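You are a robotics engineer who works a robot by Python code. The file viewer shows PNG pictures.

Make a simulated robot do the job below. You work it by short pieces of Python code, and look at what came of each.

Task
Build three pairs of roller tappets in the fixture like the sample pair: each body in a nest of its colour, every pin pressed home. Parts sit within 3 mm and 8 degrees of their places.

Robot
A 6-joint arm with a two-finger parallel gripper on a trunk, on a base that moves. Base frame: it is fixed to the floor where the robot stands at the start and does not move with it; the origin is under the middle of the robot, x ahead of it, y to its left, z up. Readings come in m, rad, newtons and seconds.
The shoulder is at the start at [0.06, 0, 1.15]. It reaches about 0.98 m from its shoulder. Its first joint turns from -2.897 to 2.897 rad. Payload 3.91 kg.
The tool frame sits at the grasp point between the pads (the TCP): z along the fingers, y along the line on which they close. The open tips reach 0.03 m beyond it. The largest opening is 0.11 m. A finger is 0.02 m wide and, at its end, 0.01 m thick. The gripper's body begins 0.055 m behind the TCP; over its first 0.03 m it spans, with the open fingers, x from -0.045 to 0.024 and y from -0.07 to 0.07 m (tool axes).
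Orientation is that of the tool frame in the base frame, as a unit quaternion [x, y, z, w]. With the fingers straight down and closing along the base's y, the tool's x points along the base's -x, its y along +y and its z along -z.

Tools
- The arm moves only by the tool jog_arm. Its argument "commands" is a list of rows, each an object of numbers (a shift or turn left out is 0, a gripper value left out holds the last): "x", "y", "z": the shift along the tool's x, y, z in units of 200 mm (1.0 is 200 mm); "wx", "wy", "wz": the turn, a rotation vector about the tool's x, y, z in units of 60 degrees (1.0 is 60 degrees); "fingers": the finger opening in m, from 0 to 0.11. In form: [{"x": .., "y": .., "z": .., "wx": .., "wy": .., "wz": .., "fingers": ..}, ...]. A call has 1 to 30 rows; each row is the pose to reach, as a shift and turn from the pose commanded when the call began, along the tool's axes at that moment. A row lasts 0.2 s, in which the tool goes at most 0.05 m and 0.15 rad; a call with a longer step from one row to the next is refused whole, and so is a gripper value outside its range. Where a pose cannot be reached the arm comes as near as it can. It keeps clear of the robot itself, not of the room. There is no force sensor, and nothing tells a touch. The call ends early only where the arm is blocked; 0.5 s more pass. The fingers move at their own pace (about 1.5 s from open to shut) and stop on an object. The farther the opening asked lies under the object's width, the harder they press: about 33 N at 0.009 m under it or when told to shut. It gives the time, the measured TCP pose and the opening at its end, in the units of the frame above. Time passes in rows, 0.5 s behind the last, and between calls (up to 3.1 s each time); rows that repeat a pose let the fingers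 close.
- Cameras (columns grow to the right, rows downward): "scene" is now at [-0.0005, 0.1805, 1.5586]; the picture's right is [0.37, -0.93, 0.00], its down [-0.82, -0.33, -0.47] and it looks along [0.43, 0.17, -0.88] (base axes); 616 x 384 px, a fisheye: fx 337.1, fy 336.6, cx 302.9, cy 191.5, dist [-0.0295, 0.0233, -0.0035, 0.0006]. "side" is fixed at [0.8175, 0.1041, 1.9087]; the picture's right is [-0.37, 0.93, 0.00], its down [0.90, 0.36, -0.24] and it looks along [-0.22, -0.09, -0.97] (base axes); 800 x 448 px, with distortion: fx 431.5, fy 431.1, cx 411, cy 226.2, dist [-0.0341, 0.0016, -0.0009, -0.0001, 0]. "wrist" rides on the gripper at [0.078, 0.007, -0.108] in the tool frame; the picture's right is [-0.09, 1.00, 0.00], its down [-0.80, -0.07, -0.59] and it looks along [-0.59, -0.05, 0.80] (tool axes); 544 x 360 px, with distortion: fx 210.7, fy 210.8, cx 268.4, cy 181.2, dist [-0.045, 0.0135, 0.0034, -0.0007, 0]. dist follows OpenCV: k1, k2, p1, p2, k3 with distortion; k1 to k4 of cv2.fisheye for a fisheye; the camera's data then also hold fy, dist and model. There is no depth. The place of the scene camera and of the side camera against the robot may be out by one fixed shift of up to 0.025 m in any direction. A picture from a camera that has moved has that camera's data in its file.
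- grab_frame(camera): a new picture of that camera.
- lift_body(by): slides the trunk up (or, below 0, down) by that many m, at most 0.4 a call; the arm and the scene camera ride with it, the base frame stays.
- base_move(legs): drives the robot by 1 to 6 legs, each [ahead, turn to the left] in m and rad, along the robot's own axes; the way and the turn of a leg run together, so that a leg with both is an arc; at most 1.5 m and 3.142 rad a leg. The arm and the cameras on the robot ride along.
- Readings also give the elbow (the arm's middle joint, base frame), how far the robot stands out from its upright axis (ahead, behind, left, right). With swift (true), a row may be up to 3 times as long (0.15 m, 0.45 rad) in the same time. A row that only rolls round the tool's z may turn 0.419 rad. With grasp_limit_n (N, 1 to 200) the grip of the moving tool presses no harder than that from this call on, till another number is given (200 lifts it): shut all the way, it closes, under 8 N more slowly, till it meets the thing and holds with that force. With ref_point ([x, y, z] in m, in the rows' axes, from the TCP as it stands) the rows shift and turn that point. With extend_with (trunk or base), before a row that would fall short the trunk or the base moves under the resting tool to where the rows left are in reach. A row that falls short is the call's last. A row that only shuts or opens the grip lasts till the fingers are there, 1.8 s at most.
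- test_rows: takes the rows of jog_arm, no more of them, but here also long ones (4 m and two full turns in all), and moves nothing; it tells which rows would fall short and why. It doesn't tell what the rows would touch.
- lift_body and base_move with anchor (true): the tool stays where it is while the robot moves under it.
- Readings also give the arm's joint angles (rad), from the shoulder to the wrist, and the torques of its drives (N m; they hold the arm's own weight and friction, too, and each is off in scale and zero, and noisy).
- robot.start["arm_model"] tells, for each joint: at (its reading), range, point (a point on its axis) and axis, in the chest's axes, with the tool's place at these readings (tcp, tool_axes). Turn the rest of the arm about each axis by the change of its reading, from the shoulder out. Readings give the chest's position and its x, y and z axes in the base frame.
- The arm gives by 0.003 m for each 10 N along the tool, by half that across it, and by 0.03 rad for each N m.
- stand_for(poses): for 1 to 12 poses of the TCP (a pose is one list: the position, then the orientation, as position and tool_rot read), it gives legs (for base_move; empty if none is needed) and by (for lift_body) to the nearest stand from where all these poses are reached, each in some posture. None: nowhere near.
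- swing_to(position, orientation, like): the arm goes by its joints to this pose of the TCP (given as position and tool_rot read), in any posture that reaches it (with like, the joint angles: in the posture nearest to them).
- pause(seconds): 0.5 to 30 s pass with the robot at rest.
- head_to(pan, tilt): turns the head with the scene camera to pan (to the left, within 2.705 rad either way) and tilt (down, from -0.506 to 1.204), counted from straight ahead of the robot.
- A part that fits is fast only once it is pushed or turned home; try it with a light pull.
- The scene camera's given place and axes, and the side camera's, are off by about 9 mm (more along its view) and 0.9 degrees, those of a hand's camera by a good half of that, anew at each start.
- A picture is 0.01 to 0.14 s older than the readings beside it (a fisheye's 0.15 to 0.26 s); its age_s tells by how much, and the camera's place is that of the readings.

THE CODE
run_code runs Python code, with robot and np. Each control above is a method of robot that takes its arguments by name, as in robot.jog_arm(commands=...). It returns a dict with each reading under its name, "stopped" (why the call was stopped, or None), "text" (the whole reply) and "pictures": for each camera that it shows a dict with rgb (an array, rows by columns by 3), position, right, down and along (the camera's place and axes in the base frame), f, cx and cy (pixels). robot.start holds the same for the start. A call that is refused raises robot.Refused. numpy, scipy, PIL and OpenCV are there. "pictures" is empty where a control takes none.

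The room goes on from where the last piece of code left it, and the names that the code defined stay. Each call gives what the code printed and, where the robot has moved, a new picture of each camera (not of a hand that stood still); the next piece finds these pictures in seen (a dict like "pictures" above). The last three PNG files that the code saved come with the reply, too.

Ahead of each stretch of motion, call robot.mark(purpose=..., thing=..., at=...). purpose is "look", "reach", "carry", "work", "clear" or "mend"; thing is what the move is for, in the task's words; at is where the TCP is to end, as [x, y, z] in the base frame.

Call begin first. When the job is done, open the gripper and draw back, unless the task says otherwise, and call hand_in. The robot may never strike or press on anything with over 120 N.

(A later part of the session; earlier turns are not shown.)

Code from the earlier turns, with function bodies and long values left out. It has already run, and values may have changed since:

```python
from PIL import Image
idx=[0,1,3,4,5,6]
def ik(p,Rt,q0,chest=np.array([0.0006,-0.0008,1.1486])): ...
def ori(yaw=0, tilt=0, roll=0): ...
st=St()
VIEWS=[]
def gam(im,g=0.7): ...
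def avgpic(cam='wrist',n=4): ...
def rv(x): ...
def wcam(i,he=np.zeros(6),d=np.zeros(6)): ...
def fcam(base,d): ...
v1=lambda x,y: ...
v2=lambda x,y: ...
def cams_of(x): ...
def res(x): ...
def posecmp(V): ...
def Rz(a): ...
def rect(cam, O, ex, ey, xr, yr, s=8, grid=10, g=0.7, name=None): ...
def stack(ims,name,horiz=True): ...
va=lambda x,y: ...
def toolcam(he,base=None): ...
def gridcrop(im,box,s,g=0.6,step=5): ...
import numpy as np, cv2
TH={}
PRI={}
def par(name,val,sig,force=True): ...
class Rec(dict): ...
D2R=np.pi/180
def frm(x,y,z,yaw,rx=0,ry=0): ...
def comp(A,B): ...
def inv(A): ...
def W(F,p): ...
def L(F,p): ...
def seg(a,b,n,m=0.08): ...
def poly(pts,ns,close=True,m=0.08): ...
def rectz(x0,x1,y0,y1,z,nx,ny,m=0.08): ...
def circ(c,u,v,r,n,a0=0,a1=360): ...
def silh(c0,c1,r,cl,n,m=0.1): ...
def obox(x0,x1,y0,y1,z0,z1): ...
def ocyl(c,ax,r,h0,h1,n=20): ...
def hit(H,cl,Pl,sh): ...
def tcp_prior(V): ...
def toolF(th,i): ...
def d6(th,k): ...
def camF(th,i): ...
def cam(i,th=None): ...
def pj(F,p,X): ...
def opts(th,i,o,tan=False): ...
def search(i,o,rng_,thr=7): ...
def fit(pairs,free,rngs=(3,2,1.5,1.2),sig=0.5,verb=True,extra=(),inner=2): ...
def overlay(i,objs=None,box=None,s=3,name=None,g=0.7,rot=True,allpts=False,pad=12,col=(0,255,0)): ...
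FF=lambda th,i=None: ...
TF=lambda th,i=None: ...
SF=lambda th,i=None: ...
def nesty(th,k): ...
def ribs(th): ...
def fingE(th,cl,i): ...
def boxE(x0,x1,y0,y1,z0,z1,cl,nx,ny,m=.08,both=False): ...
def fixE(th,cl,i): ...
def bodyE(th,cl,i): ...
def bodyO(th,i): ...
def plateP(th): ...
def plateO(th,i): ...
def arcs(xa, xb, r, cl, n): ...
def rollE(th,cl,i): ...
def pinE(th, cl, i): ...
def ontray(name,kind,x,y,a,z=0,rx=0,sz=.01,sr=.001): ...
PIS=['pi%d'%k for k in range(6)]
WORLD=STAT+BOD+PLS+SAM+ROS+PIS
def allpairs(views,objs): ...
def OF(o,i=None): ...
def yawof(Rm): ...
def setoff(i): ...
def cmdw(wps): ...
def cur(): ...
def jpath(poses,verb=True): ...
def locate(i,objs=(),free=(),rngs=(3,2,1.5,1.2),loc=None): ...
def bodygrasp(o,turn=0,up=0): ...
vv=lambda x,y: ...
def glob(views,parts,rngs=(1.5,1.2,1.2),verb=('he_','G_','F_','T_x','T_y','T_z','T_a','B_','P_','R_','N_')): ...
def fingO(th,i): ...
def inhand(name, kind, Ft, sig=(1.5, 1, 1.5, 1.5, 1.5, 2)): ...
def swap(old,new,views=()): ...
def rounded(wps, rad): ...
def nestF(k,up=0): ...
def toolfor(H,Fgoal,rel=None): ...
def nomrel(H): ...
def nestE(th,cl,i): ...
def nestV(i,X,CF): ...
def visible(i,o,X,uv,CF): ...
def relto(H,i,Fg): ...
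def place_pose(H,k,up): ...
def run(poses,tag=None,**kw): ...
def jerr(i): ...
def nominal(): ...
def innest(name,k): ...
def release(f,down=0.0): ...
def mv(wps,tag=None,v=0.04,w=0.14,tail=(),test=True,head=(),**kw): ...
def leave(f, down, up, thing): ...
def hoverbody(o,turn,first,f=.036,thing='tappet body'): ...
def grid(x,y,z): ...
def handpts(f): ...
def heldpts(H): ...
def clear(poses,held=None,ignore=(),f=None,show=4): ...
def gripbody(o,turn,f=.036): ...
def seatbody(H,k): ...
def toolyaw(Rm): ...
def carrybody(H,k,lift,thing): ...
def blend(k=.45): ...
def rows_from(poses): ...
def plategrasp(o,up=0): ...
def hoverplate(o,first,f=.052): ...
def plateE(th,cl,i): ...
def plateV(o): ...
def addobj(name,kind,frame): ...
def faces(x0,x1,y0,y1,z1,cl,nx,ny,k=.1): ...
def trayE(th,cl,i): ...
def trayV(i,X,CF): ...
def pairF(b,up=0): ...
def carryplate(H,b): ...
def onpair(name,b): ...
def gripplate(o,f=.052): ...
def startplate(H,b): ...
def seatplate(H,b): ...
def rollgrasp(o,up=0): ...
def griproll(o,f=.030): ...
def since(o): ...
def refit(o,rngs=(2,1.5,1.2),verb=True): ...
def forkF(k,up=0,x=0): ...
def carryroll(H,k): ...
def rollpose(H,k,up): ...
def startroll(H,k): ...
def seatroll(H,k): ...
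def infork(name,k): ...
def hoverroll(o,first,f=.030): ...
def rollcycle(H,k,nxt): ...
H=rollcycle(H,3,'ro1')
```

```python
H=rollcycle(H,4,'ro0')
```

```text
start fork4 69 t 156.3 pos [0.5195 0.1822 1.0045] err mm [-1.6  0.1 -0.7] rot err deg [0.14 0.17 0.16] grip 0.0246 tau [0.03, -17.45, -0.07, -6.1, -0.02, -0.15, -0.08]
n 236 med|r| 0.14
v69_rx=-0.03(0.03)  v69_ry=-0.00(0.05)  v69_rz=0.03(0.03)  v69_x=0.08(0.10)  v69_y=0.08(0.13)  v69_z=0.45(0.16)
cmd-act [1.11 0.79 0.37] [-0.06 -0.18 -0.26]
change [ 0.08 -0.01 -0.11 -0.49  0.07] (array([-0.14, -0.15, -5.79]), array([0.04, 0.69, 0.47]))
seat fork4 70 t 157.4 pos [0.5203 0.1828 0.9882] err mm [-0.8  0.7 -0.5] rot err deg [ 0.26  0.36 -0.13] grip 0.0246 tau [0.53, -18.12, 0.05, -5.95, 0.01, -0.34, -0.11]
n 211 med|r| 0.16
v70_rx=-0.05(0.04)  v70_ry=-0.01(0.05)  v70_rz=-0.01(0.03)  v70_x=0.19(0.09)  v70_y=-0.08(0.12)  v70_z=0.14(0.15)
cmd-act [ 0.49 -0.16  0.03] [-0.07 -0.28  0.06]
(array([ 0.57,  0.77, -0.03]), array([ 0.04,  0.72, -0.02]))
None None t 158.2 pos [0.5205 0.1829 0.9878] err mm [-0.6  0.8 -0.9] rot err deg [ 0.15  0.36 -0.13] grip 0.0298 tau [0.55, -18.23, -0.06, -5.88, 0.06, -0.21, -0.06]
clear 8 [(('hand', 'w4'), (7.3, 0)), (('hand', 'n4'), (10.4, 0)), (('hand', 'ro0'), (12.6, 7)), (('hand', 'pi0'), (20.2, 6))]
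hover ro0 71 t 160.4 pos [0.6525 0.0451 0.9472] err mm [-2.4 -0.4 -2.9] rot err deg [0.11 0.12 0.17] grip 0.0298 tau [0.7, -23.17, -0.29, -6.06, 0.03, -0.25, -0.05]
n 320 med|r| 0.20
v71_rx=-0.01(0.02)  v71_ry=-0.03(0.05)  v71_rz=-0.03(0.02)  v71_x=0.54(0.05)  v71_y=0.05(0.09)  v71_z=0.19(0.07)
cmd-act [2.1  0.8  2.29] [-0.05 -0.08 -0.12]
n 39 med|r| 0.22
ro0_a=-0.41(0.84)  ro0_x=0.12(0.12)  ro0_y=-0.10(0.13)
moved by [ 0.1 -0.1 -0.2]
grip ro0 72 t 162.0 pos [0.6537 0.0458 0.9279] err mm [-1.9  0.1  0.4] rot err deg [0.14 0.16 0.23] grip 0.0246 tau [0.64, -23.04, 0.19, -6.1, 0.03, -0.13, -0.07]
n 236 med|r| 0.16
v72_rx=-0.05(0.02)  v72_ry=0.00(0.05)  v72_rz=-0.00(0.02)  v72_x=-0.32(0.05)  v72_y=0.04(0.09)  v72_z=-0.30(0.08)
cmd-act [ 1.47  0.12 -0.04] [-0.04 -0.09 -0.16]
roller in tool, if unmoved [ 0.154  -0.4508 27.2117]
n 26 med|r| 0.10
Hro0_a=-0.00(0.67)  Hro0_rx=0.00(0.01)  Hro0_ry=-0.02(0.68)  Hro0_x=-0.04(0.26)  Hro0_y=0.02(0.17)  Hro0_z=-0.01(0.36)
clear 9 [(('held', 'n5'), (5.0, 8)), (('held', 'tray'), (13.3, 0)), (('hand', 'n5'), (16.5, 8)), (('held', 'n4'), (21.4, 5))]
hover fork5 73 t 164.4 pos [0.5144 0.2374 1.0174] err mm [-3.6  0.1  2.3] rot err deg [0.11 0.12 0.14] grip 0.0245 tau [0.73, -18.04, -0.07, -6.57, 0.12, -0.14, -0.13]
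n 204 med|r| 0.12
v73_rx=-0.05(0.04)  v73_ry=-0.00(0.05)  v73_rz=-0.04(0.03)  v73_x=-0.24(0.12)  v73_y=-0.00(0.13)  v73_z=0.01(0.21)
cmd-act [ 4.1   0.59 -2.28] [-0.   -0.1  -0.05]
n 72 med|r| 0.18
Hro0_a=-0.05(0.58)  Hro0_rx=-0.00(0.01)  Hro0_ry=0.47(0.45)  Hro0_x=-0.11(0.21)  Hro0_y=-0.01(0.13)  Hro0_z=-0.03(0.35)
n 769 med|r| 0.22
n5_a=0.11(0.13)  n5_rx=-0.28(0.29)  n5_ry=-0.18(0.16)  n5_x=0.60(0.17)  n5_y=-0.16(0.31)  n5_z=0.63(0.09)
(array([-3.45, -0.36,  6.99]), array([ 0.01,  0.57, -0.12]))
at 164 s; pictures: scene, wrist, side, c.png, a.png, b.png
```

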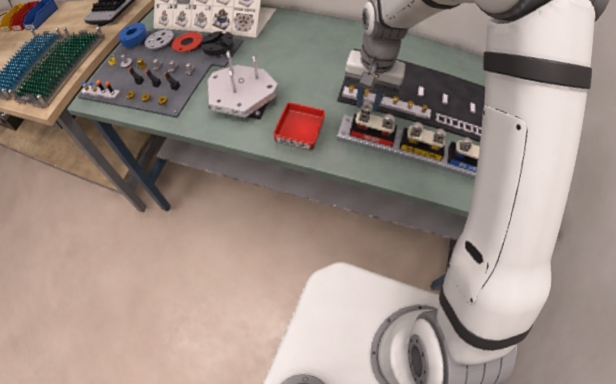

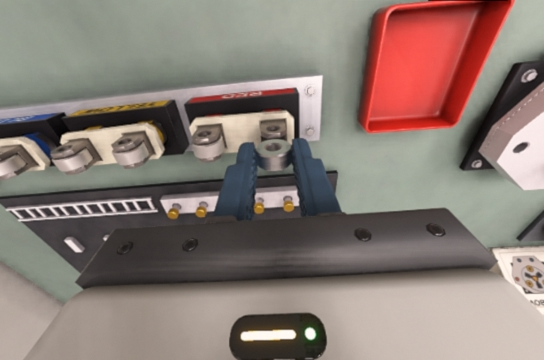

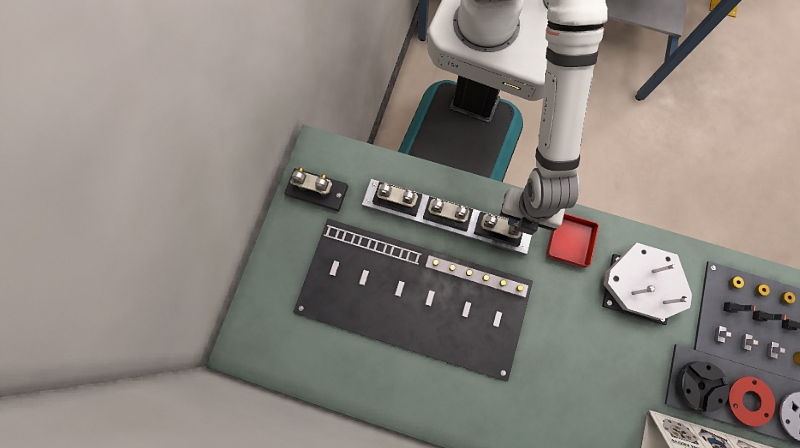

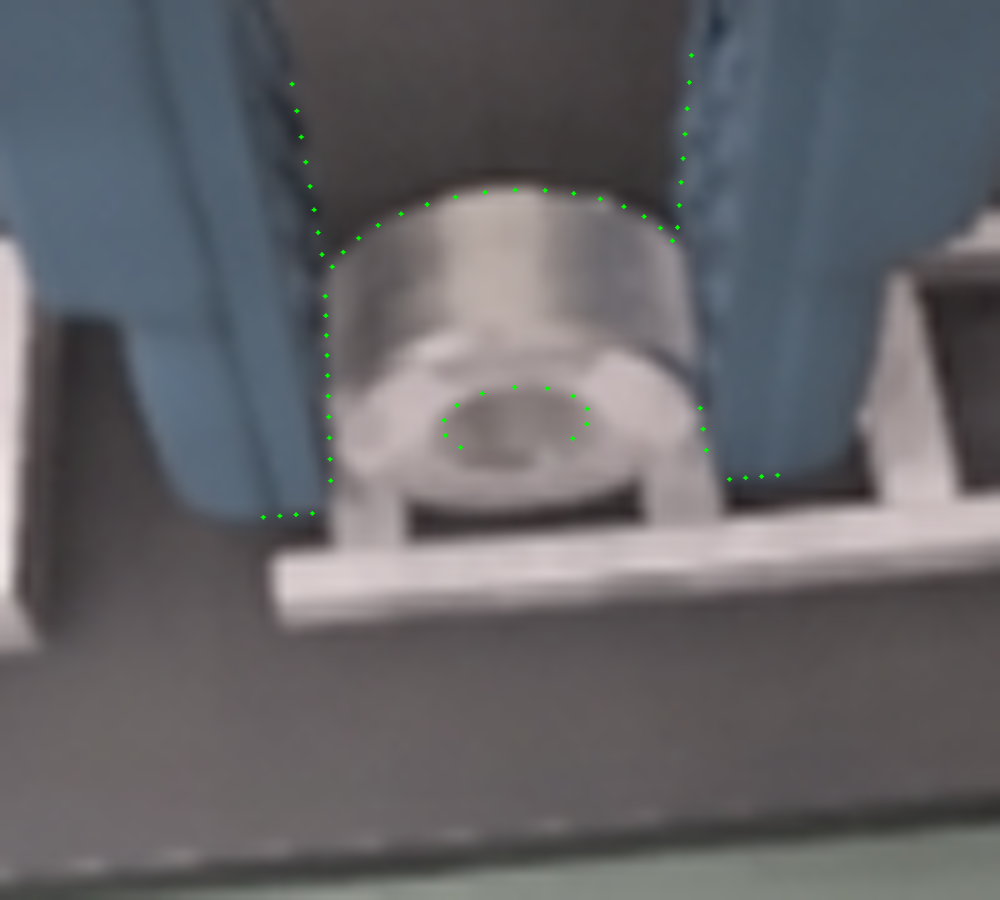

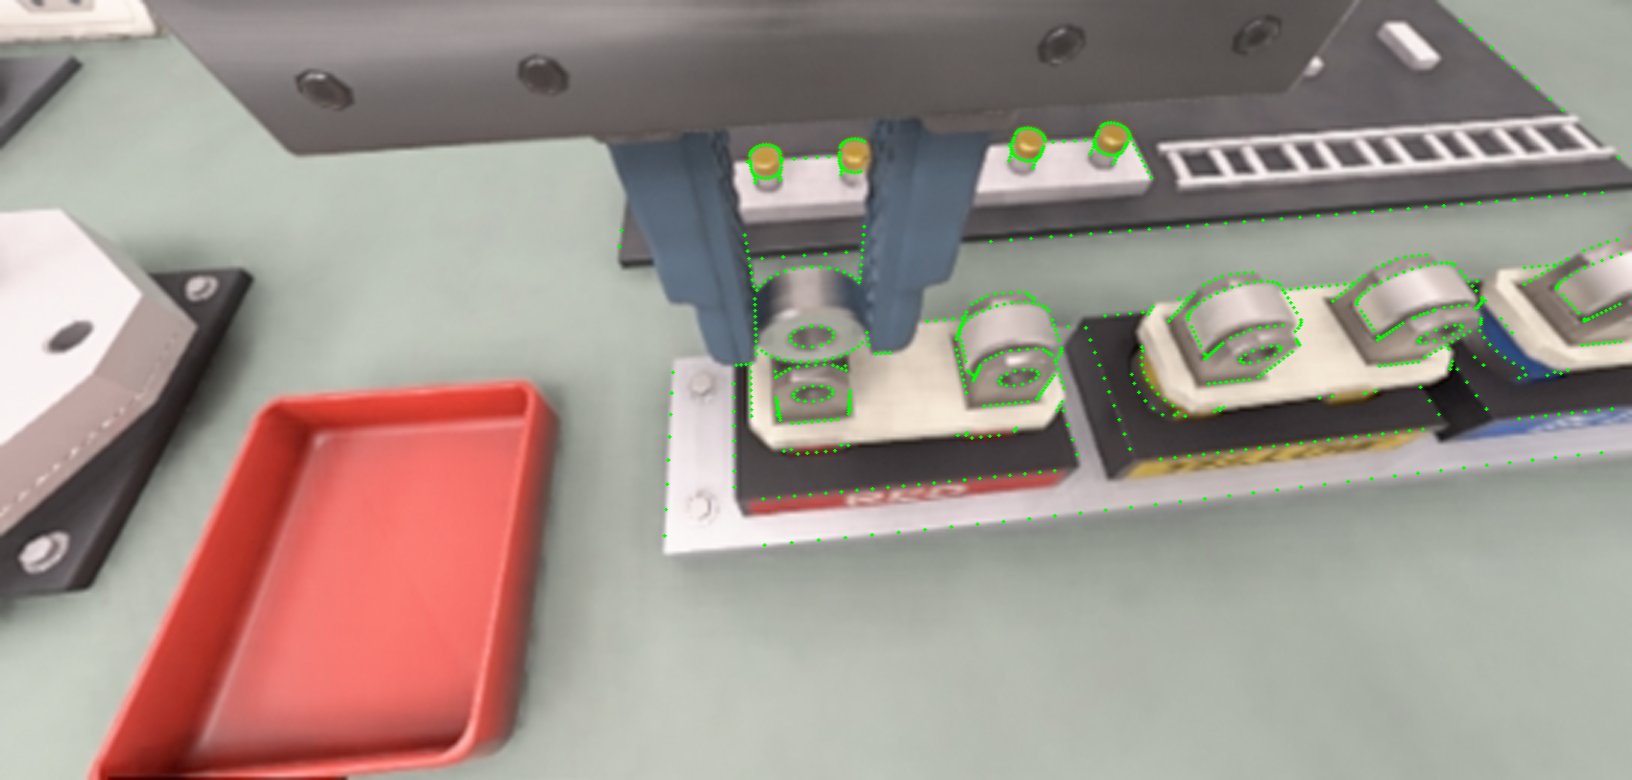

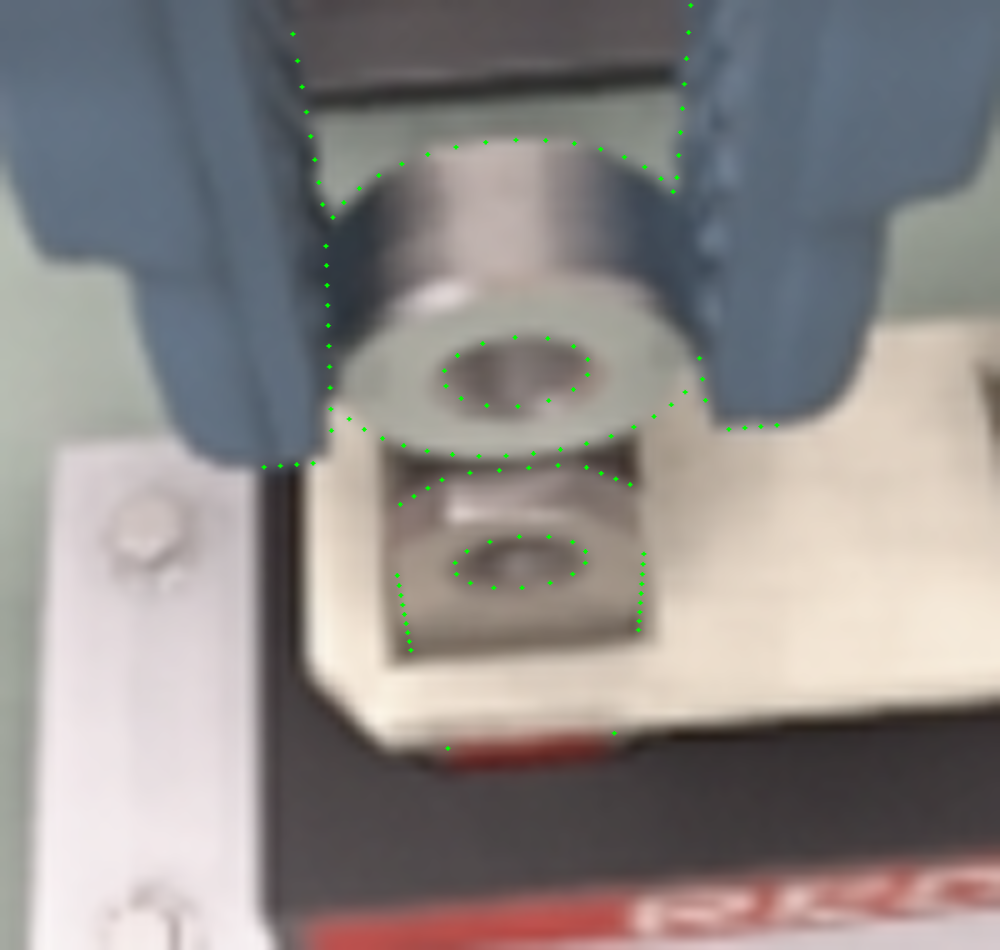

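```python
H=rollcycle(H,5,None)
```

```text
start fork5 74 t 165.8 pos [0.5178 0.2377 1.0053] err mm [-2.1 -0.1  1.1] rot err deg [0.11 0.17 0.11] grip 0.0245 tau [0.34, -18.89, -0.18, -6.46, 0.01, -0.24, -0.06]
n 197 med|r| 0.11
v74_rx=-0.06(0.04)  v74_ry=-0.04(0.05)  v74_rz=-0.04(0.03)  v74_x=0.15(0.11)  v74_y=-0.02(0.13)  v74_z=0.49(0.20)
cmd-act [ 2.05  0.57 -1.04] [ 0.01 -0.16 -0.02]
change [ 0.07 -0.   -0.07 -0.37  0.09] (array([ 0.43, -0.17, -5.2 ]), array([ 0.  ,  0.58, -0.11]))
seat fork5 75 t 167.0 pos [0.5174 0.2363 0.9878] err mm [-1.6 -1.5  0.3] rot err deg [0.11 0.23 0.1 ] grip 0.0245 tau [1.09, -18.73, 0.21, -6.54, 0.11, -0.06, -0.15]
n 163 med|r| 0.11
v75_rx=-0.03(0.04)  v75_ry=-0.02(0.05)  v75_rz=-0.03(0.03)  v75_x=-0.15(0.10)  v75_y=0.32(0.13)  v75_z=0.48(0.20)
cmd-act [ 1.5   1.02 -0.55] [-0.04 -0.2  -0.06]
(array([ 0.15, -0.52, -0.44]), array([ 0.05,  0.55, -0.07]))
at 167 s; pictures: scene, wrist, side, b.png, c.png
```

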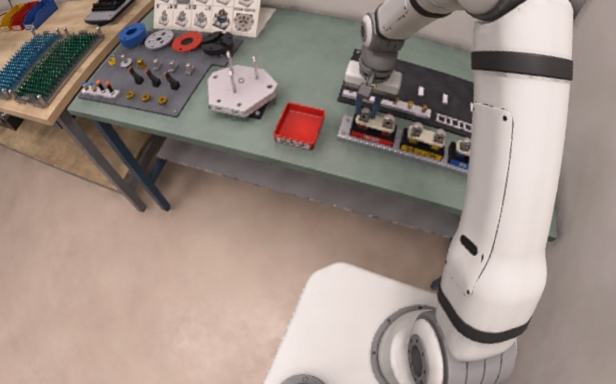

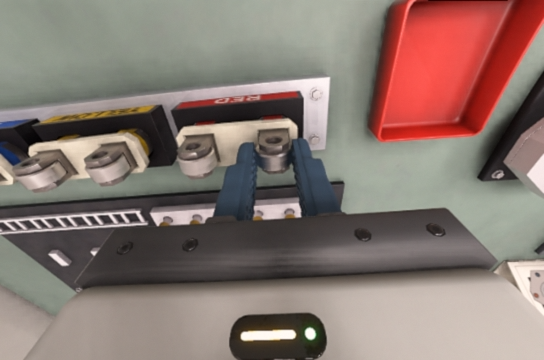

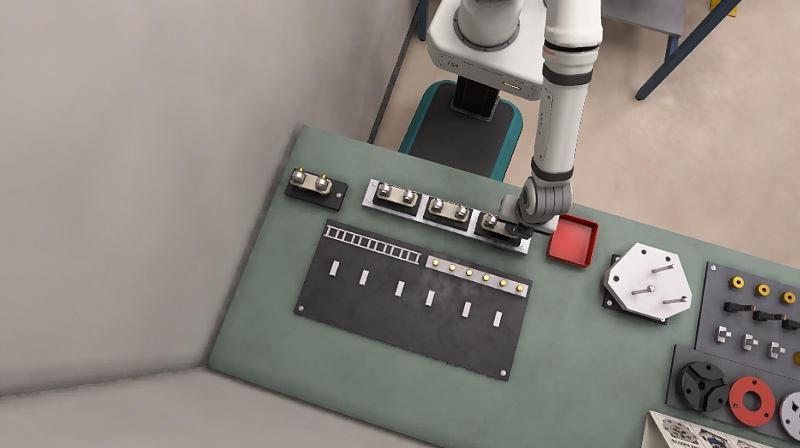

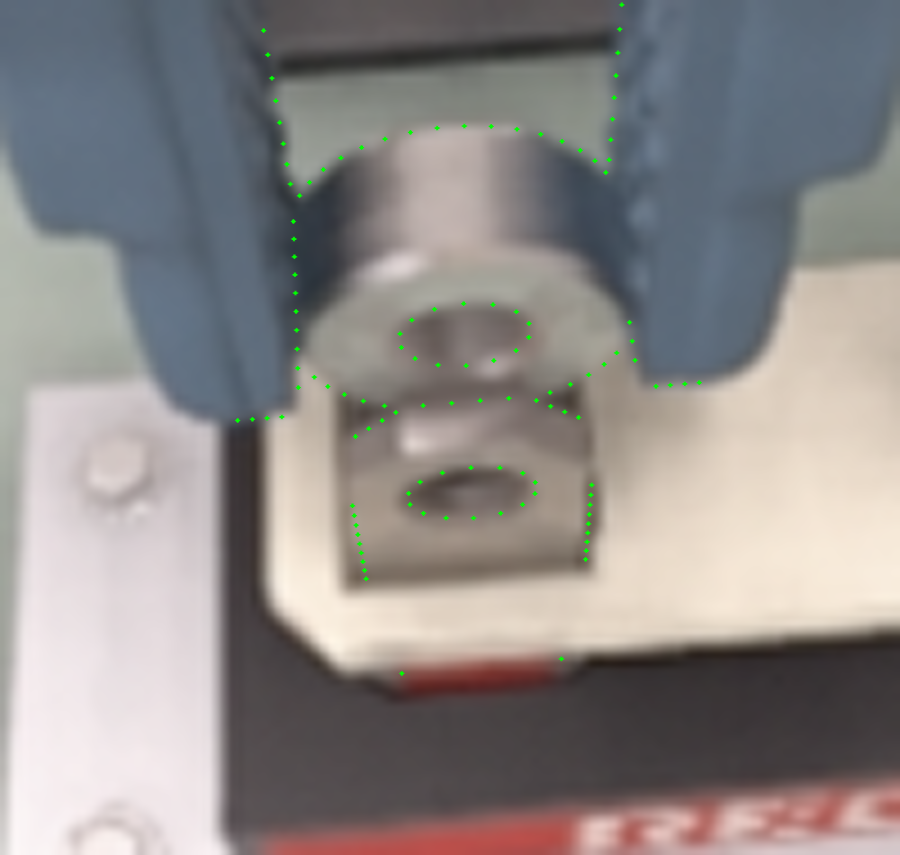

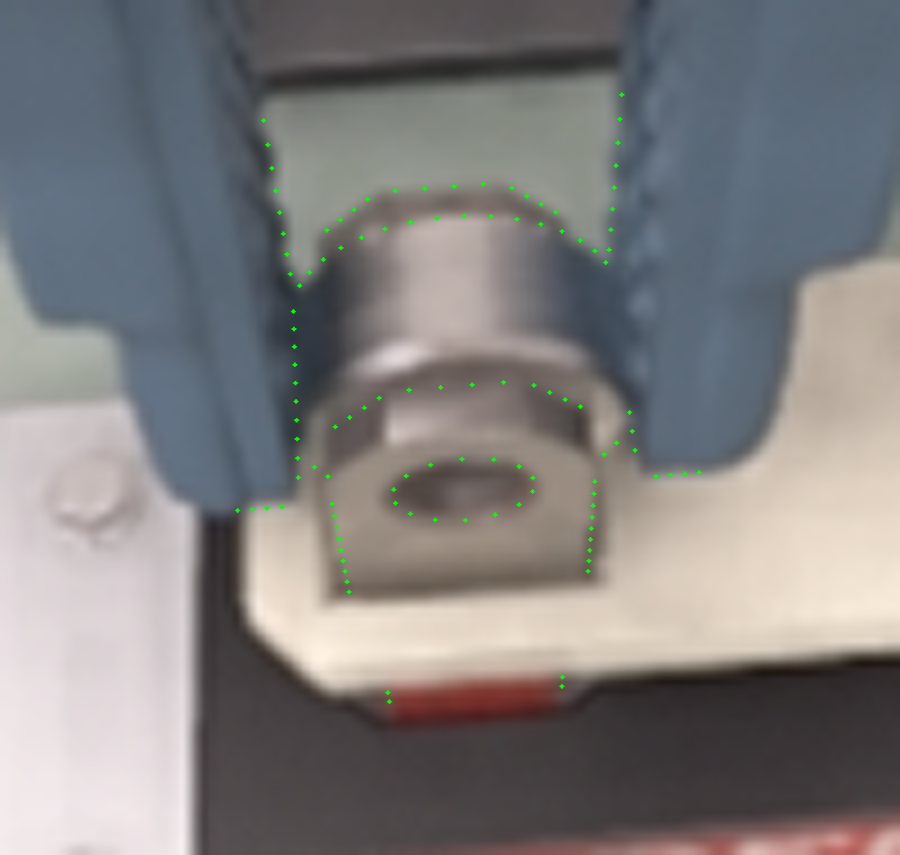

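```python
def bigI(im,box,s,g=.8):
    x0,y0,x1,y1=box
    return Image.fromarray(np.ascontiguousarray(cv2.resize(np.ascontiguousarray(gam(im[y0:y1,x0:x1],g)),None,fx=s,fy=s,interpolation=cv2.INTER_LANCZOS4)[::-1,::-1]))
stack([bigI(VIEWS[37]['pic']['rgb'],(450,70,544,190),8),bigI(VIEWS[32]['pic']['rgb'],(450,120,544,240),8)],'a.png')
stack([bigI(VIEWS[72]['pic']['rgb'],(330,100,544,190),7),bigI(VIEWS[71]['pic']['rgb'],(330,80,544,170),7)],'b.png',False)
TH['N_s']=4.5; PRI['N_s']=(4.5,.5); TH['N_l']=21.5; PRI['N_l']=(21.5,.01)
WV=[v for v in range(len(VIEWS)) if not VIEWS[v].get('fixed')]
for k in range(6):
    for a,s_ in(('x',1),('y',1),('z',.1)): PRI['pi%d_%s'%(k,a)]=(0,s_)
fit(allpairs(WV,PIS),['N_*','T_n*','pi*'],rngs=(1.5,1.2,1.0))
stack([overlay(37,PIS,box=(450,70,544,190),s=8),overlay(32,PIS,box=(450,120,544,240),s=8)],'c.png')
```

```text
n 7447 med|r| 0.17
N_h=7.13(0.04)  N_l=21.50(0.01)  N_r=6.82(0.01)  N_s=4.99(0.02)  T_ny=25.17(0.40)  T_nz=21.82(0.05)  pi0_x=0.02(0.02)  pi0_y=-0.05(0.41)  pi0_z=0.00(0.05)  pi1_x=0.03(0.02)  pi1_y=-0.01(0.41)  pi1_z=-0.02(0.05)  pi2_x=0.04(0.03)  pi2_y=0.02(0.41)  pi2_z=0.00(0.05)  pi3_x=0.01(0.03)  pi3_y=-0.01(0.41)  pi3_z=0.05(0.05)  pi4_x=0.03(0.03)  pi4_y=-0.01(0.41)  pi4_z=0.02(0.05)  pi5_x=-0.03(0.04)  pi5_y=-0.03(0.41)  pi5_z=-0.06(0.06)
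at 167 s; pictures: a.png, b.png, c.png
```

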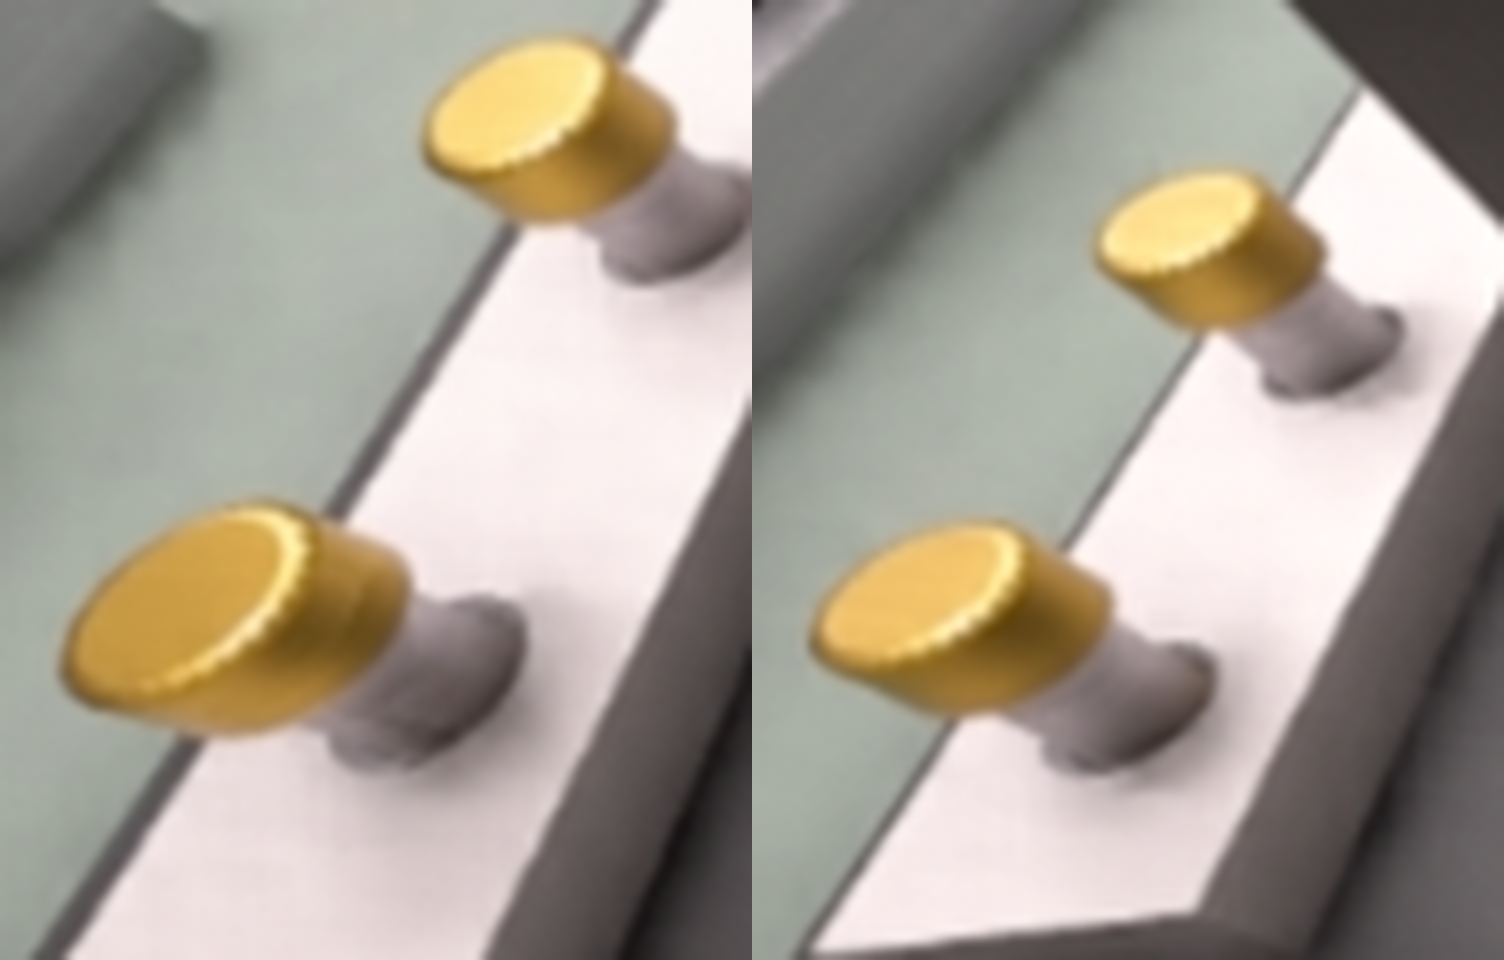

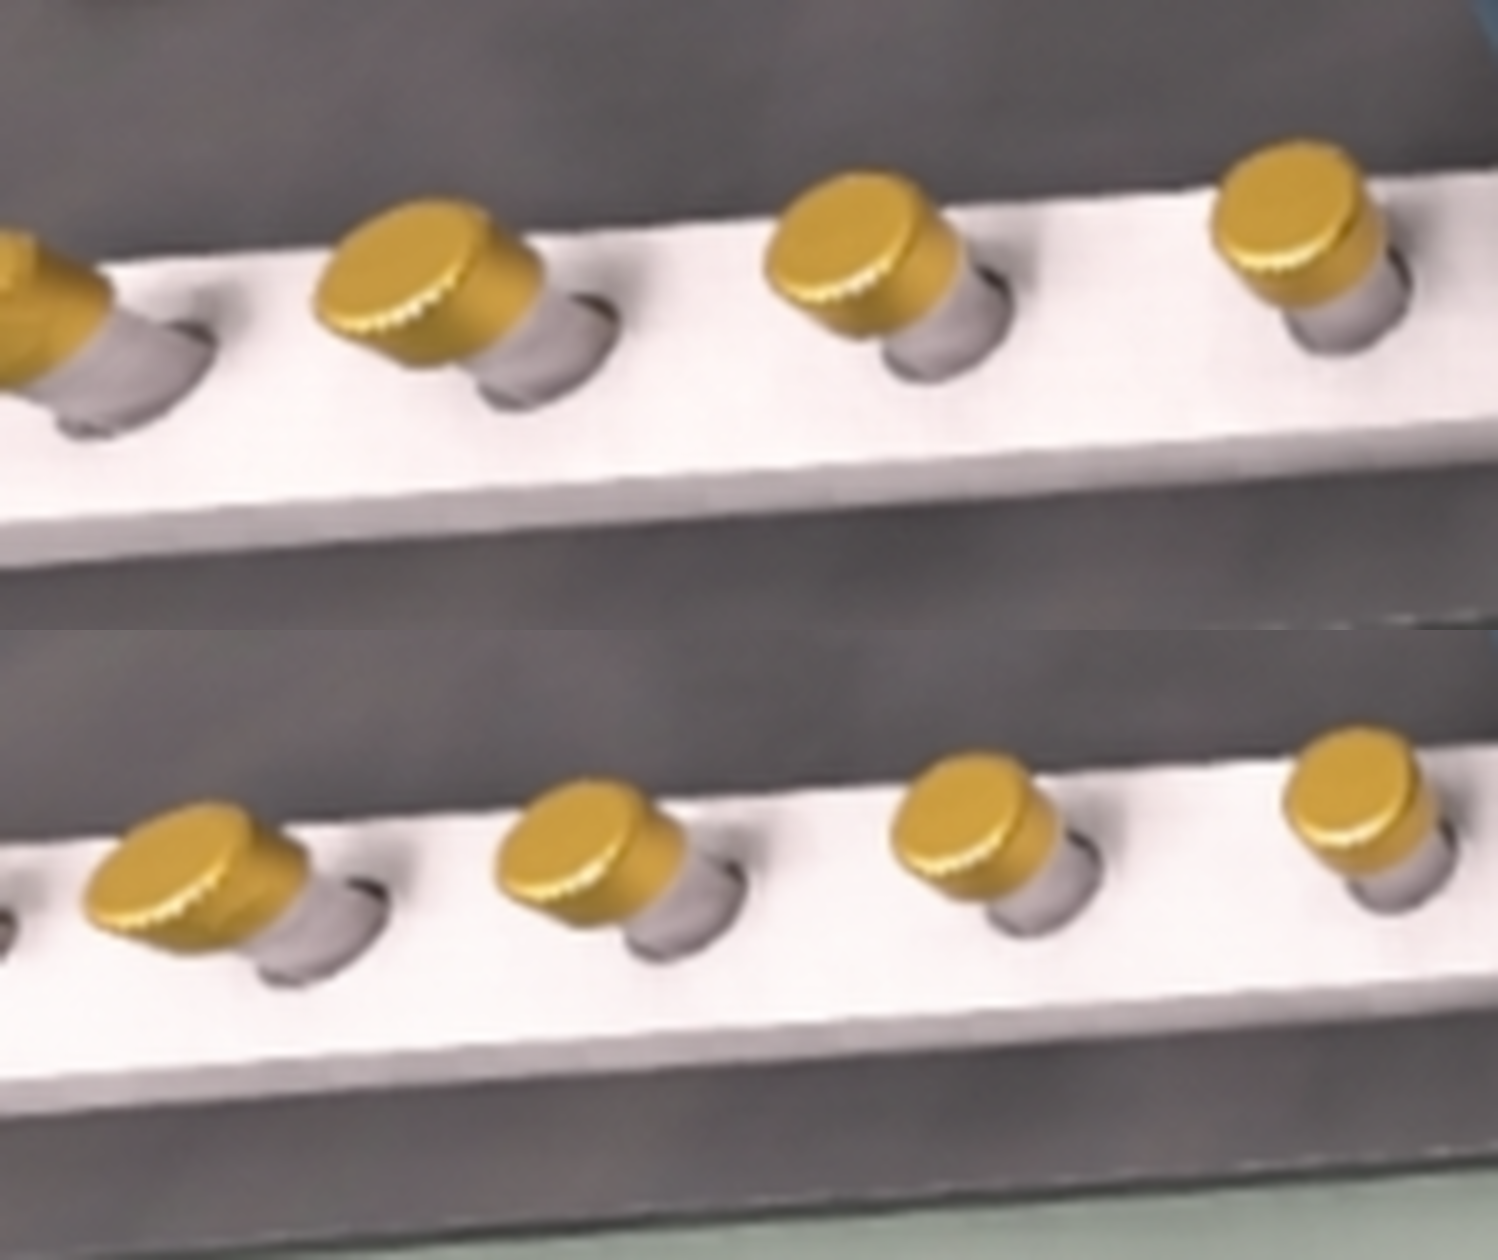

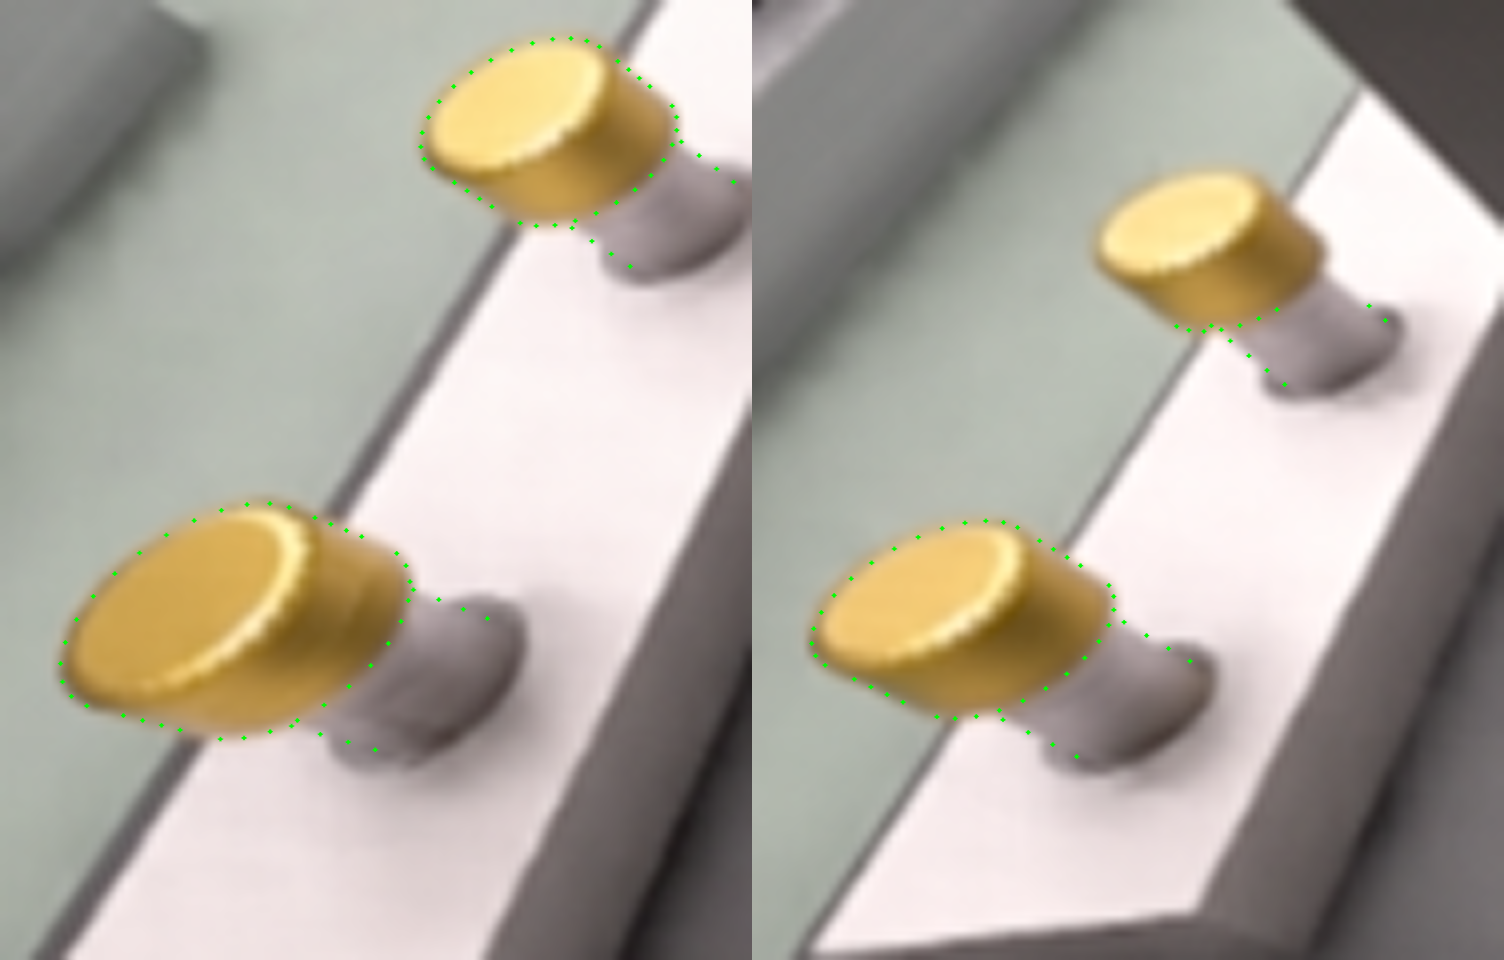

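```python
CH0=np.array([0.0006,-0.0008,1.1486])
def pinrel(th_,a0=-0.8,h0=0.0):
    # frame of the pin in the tool frame; finger corner U=(-10,0,30) lies at (a0,h0) in the pin's axes
    Rp=ori(0,th_).T; U=np.array([-10,0,30.]); return Rp,(U-Rp@np.array([a0,0,h0]))/1e3
def holeF(k,gap=0):
    F=OF('n%d'%k); return Rz(TH['F_a']*D2R),W(F,[-TH['B_nx'],0,TH['B_zp']])-Rz(TH['F_a']*D2R)[:,0]*gap/1e3
def pickpose(k,az,th_,up=0,rel=None):
    Rt=ori(az,th_-90); rel=rel or pinrel(th_); return OF('pi%d'%k)[1]-Rt@rel[1]+[0,0,up/1e3],Rt
def inspose(k,th_,gap,rel=None):
    Rm,p=comp(holeF(k,gap),inv(rel or pinrel(th_))); return p,Rm
def iks(p,Rt,chest):
    out=[]
    for s5,s6 in((0,.8),(0,-.8),(1.5,.8),(-1.5,.8),(1.5,-.8),(-1.5,-.8)):
        for s7 in(-1.5,1.5):
            q,e=ik(p,Rt,[-np.arctan2(p[1],p[0]),.5,0,2,s5,s6,s7],chest)
            if e<2e-4 and not any(np.abs(q-o).max()<.05 for o in out): out.append(q)
    return out
for dz in(0,-.28):
    ch=CH0+[0,0,dz]
    for th_ in(45,):
        for k in range(6):
            print(dz,th_,'ins',k,[np.round(q[idx],2).tolist() for q in iks(*inspose(k,th_,35),ch)])
        for k in(0,5):
            for az in(-150,-120,-90,-60,-30,5,30,60,90,120,150):
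                print(dz,th_,'pick',k,az,[np.round(q[idx],2).tolist() for q in iks(*pickpose(k,az,th_),ch)])
```

```text
0 45 ins 0 []
0 45 ins 1 []
0 45 ins 2 []
0 45 ins 3 []
0 45 ins 4 [[-0.59, 0.49, 2.56, 0.56, -0.71, -0.07]]
0 45 ins 5 [[-0.74, 0.51, 2.48, 0.77, -0.67, -0.16], [-0.74, 0.51, 2.48, -2.37, 0.67, 2.99]]
0 45 pick 0 -150 [[-0.05, 0.73, 2.08, -0.73, -0.51, -2.83], [-0.05, 0.73, 2.08, 2.42, 0.51, 0.31]]
0 45 pick 0 -120 [[0.07, 0.8, 1.88, -1.62, -0.69, -2.47], [0.07, 0.8, 1.88, 1.52, 0.69, 0.67]]
0 45 pick 0 -90 [[0.1, 0.92, 1.58, 0.98, 1.01, 0.77], [0.1, 0.92, 1.58, -2.16, -1.01, -2.38]]
0 45 pick 0 -60 [[0.06, 1.08, 1.23, 0.65, 1.38, 0.68], [0.06, 1.08, 1.23, -2.49, -1.38, -2.46]]
0 45 pick 0 -30 [[-0.03, 1.24, 0.88, 0.38, 1.72, 0.47], [-0.03, 1.24, 0.88, -2.76, -1.72, -2.67]]
0 45 pick 0 5 [[-0.15, 1.37, 0.59, 0.05, 1.96, 0.07]]
0 45 pick 0 30 [[-0.24, 1.33, 0.68, -0.21, 1.89, -0.27]]
0 45 pick 0 60 [[-0.34, 1.18, 1.0, -0.48, 1.61, -0.56], [-0.34, 1.18, 1.0, 2.67, -1.61, 2.58]]
0 45 pick 0 90 [[-0.42, 1.02, 1.36, -0.75, 1.25, -0.73], [-0.42, 1.02, 1.36, 2.39, -1.25, 2.41]]
0 45 pick 0 120 [[-0.44, 0.88, 1.7, -1.13, 0.89, -0.76], [-0.44, 0.88, 1.7, 2.01, -0.89, 2.38]]
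0 45 pick 0 150 [[-0.38, 0.77, 1.97, -1.79, 0.61, -0.57], [-0.38, 0.77, 1.97, 1.35, -0.61, 2.57]]
0 45 pick 5 -150 []
0 45 pick 5 -120 [[-0.32, 0.81, 1.86, -1.26, -0.52, -2.49], [-0.32, 0.81, 1.86, 1.88, 0.52, 0.66]]
0 45 pick 5 -90 [[-0.24, 0.92, 1.6, -1.95, -0.83, -2.27], [-0.24, 0.92, 1.6, 1.19, 0.83, 0.88]]
0 45 pick 5 -60 [[-0.24, 1.08, 1.22, 0.8, 1.23, 0.86], [-0.24, 1.08, 1.22, -2.34, -1.23, -2.29]]
0 45 pick 5 -30 [[-0.3, 1.3, 0.74, 0.55, 1.68, 0.72], [-0.3, 1.3, 0.74, -2.59, -1.68, -2.42]]
0 45 pick 5 5 []
0 45 pick 5 30 []
0 45 pick 5 60 []
0 45 pick 5 90 [[-0.68, 1.26, 0.82, -0.58, 1.61, -0.74], [-0.68, 1.26, 0.83, 2.56, -1.61, 2.4]]
0 45 pick 5 120 [[-0.73, 1.05, 1.29, -0.85, 1.17, -0.87], [-0.73, 1.05, 1.29, 2.29, -1.17, 2.27]]
0 45 pick 5 150 [[-0.72, 0.9, 1.64, -1.27, 0.78, -0.86], [-0.72, 0.9, 1.64, 1.87, -0.78, 2.28]]
-0.28 45 ins 0 [[0.31, -0.26, 2.33, 0.73, 0.43, -0.98], [0.31, -0.26, 2.33, -2.41, -0.43, 2.16]]
-0.28 45 ins 1 [[0.12, -0.3, 2.37, 0.45, 0.33, -0.58], [0.12, -0.3, 2.37, -2.69, -0.33, 2.57]]
-0.28 45 ins 2 [[-0.15, -0.32, 2.38, -0.15, 0.3, 0.19]]
-0.28 45 ins 3 [[-0.36, -0.29, 2.36, -0.57, 0.36, 0.74], [-0.36, -0.29, 2.36, 2.57, -0.36, -2.4]]
-0.28 45 ins 4 [[-0.59, -0.22, 2.3, -0.83, 0.48, 1.14], [-0.59, -0.22, 2.3, 2.32, -0.48, -2.0]]
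-0.28 45 ins 5 [[-0.74, -0.14, 2.22, -0.91, 0.58, 1.32], [-0.74, -0.14, 2.22, 2.24, -0.58, -1.82]]
-0.28 45 pick 0 -150 [[-0.05, 0.21, 1.94, -2.23, -0.42, -1.21], [-0.05, 0.21, 1.94, 0.91, 0.42, 1.93]]
-0.28 45 pick 0 -120 [[0.07, 0.34, 1.74, -2.2, -0.91, -1.67], [0.07, 0.34, 1.74, 0.94, 0.91, 1.47]]
-0.28 45 pick 0 -90 [[0.1, 0.53, 1.44, 0.8, 1.36, 1.21], [0.1, 0.53, 1.44, -2.34, -1.36, -1.93]]
-0.28 45 pick 0 -60 [[0.06, 0.75, 1.06, 0.65, 1.78, 0.98], [0.06, 0.75, 1.06, -2.49, -1.78, -2.16]]
-0.28 45 pick 0 -30 []
-0.28 45 pick 0 5 []
-0.28 45 pick 0 30 []
-0.28 45 pick 0 60 []
-0.28 45 pick 0 90 [[-0.42, 0.67, 1.2, -0.7, 1.63, -1.06], [-0.42, 0.67, 1.2, 2.44, -1.63, 2.08]]
-0.28 45 pick 0 120 [[-0.44, 0.46, 1.56, -0.86, 1.2, -1.3], [-0.44, 0.46, 1.56, 2.29, -1.2, 1.85]]
-0.28 45 pick 0 150 [[-0.38, 0.29, 1.83, -0.97, 0.74, -1.59], [-0.38, 0.29, 1.83, 2.17, -0.74, 1.56]]
-0.28 45 pick 5 -150 [[-0.47, 0.29, 1.82, 0.15, 0.25, 2.96]]
-0.28 45 pick 5 -120 [[-0.32, 0.36, 1.72, -2.23, -0.64, -1.37], [-0.32, 0.36, 1.72, 0.92, 0.64, 1.77]]
-0.28 45 pick 5 -90 [[-0.24, 0.53, 1.45, -2.27, -1.12, -1.71], [-0.24, 0.53, 1.45, 0.87, 1.12, 1.43]]
-0.28 45 pick 5 -60 [[-0.24, 0.76, 1.05, 0.75, 1.59, 1.21], [-0.24, 0.76, 1.05, -2.39, -1.59, -1.93]]
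-0.28 45 pick 5 -30 []
-0.28 45 pick 5 5 []
-0.28 45 pick 5 30 []
-0.28 45 pick 5 60 []
-0.28 45 pick 5 90 []
-0.28 45 pick 5 120 [[-0.73, 0.72, 1.12, -0.77, 1.52, -1.24], [-0.73, 0.72, 1.12, 2.38, -1.52, 1.9]]
-0.28 45 pick 5 150 [[-0.72, 0.5, 1.5, -0.88, 1.05, -1.47], [-0.72, 0.5, 1.5, 2.26, -1.05, 1.67]]
at 167 s; pictures: none, as the robot has not moved
```

```python
import inspect
names=['mv','run','release','leave','clear','jpath','fk','ik','iks','plan','cmdw','rounded','rows_from','blend','cur','nominal','ori','pinrel','holeF','pickpose','inspose','addview','tcp_prior','locate','fit','allpairs','refit','inhand','swap','addobj','toolfor','nomrel','relto','forkF','infork','overlay','avgpic','toolF','cam','OF']
import dis
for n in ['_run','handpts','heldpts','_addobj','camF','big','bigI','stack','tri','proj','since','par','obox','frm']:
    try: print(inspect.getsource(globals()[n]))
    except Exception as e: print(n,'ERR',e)
print(WORLD)
from PIL import Image
for c in ['scene','side','wrist']:
    p=avgpic(c,3); im=Image.fromarray(np.clip(p['rgb'],0,255).astype(np.uint8)); im.resize((im.width*2,im.height*2),Image.BICUBIC).save(f'/tmp/now_{c}.png')
```

```text
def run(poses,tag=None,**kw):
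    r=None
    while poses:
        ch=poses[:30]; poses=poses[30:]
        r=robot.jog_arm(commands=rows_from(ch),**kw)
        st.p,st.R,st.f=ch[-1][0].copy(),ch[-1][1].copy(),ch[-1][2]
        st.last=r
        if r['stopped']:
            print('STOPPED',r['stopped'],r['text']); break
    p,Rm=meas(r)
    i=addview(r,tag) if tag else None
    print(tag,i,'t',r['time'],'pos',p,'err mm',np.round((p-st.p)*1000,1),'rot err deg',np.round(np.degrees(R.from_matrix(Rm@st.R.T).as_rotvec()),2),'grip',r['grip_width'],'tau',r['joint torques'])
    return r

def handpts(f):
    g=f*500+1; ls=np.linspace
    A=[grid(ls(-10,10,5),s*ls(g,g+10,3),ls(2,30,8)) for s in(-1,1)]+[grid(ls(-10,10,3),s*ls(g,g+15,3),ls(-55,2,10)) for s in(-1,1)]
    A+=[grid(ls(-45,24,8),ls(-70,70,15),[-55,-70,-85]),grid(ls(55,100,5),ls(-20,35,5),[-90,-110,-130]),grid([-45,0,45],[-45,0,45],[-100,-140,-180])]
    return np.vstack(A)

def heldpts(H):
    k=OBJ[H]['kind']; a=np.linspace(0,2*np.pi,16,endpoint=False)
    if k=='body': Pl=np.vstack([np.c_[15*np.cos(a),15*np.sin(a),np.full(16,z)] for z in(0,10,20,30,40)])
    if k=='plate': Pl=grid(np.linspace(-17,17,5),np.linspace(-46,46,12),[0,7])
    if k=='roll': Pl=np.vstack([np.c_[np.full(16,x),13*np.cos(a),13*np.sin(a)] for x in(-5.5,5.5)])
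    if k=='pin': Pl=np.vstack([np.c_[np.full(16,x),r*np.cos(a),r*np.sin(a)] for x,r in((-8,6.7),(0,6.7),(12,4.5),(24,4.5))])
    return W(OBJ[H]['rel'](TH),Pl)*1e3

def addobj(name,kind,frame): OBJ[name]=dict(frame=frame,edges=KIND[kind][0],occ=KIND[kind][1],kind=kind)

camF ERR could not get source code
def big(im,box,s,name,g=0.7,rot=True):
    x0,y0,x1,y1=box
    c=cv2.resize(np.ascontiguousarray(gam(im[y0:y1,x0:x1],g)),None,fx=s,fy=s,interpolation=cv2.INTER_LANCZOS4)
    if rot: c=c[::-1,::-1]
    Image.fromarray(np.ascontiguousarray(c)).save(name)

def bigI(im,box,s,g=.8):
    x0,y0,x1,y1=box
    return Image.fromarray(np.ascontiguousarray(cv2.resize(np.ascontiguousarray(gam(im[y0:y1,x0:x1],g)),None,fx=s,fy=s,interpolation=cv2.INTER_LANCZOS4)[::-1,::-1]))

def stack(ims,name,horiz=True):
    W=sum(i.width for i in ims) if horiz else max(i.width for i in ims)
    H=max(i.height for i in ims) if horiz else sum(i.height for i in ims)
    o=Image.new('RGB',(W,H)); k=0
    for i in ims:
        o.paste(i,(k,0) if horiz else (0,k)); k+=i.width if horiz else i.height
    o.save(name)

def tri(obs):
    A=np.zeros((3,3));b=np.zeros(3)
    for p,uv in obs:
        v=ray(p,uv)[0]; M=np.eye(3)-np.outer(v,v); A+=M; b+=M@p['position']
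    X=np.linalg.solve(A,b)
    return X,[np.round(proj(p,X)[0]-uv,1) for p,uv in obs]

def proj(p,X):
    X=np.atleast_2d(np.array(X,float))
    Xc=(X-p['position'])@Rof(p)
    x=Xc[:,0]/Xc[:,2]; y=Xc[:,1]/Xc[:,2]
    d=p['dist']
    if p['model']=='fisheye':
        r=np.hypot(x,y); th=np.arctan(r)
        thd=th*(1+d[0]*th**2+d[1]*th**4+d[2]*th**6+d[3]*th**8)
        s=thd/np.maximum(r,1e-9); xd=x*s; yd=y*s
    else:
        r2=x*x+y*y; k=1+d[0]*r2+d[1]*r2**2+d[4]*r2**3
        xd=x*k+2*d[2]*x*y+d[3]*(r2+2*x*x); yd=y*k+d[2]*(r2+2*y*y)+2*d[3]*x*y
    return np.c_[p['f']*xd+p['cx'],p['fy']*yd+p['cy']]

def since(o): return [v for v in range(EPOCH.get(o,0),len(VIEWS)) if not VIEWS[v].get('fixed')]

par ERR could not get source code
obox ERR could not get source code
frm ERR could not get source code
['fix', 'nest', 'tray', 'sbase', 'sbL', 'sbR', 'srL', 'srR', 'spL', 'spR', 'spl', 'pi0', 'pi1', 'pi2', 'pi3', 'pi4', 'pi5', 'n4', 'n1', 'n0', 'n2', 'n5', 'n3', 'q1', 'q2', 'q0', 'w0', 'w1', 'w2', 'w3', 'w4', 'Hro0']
at 167 s; pictures: now_scene.png, now_side.png, now_wrist.png
```

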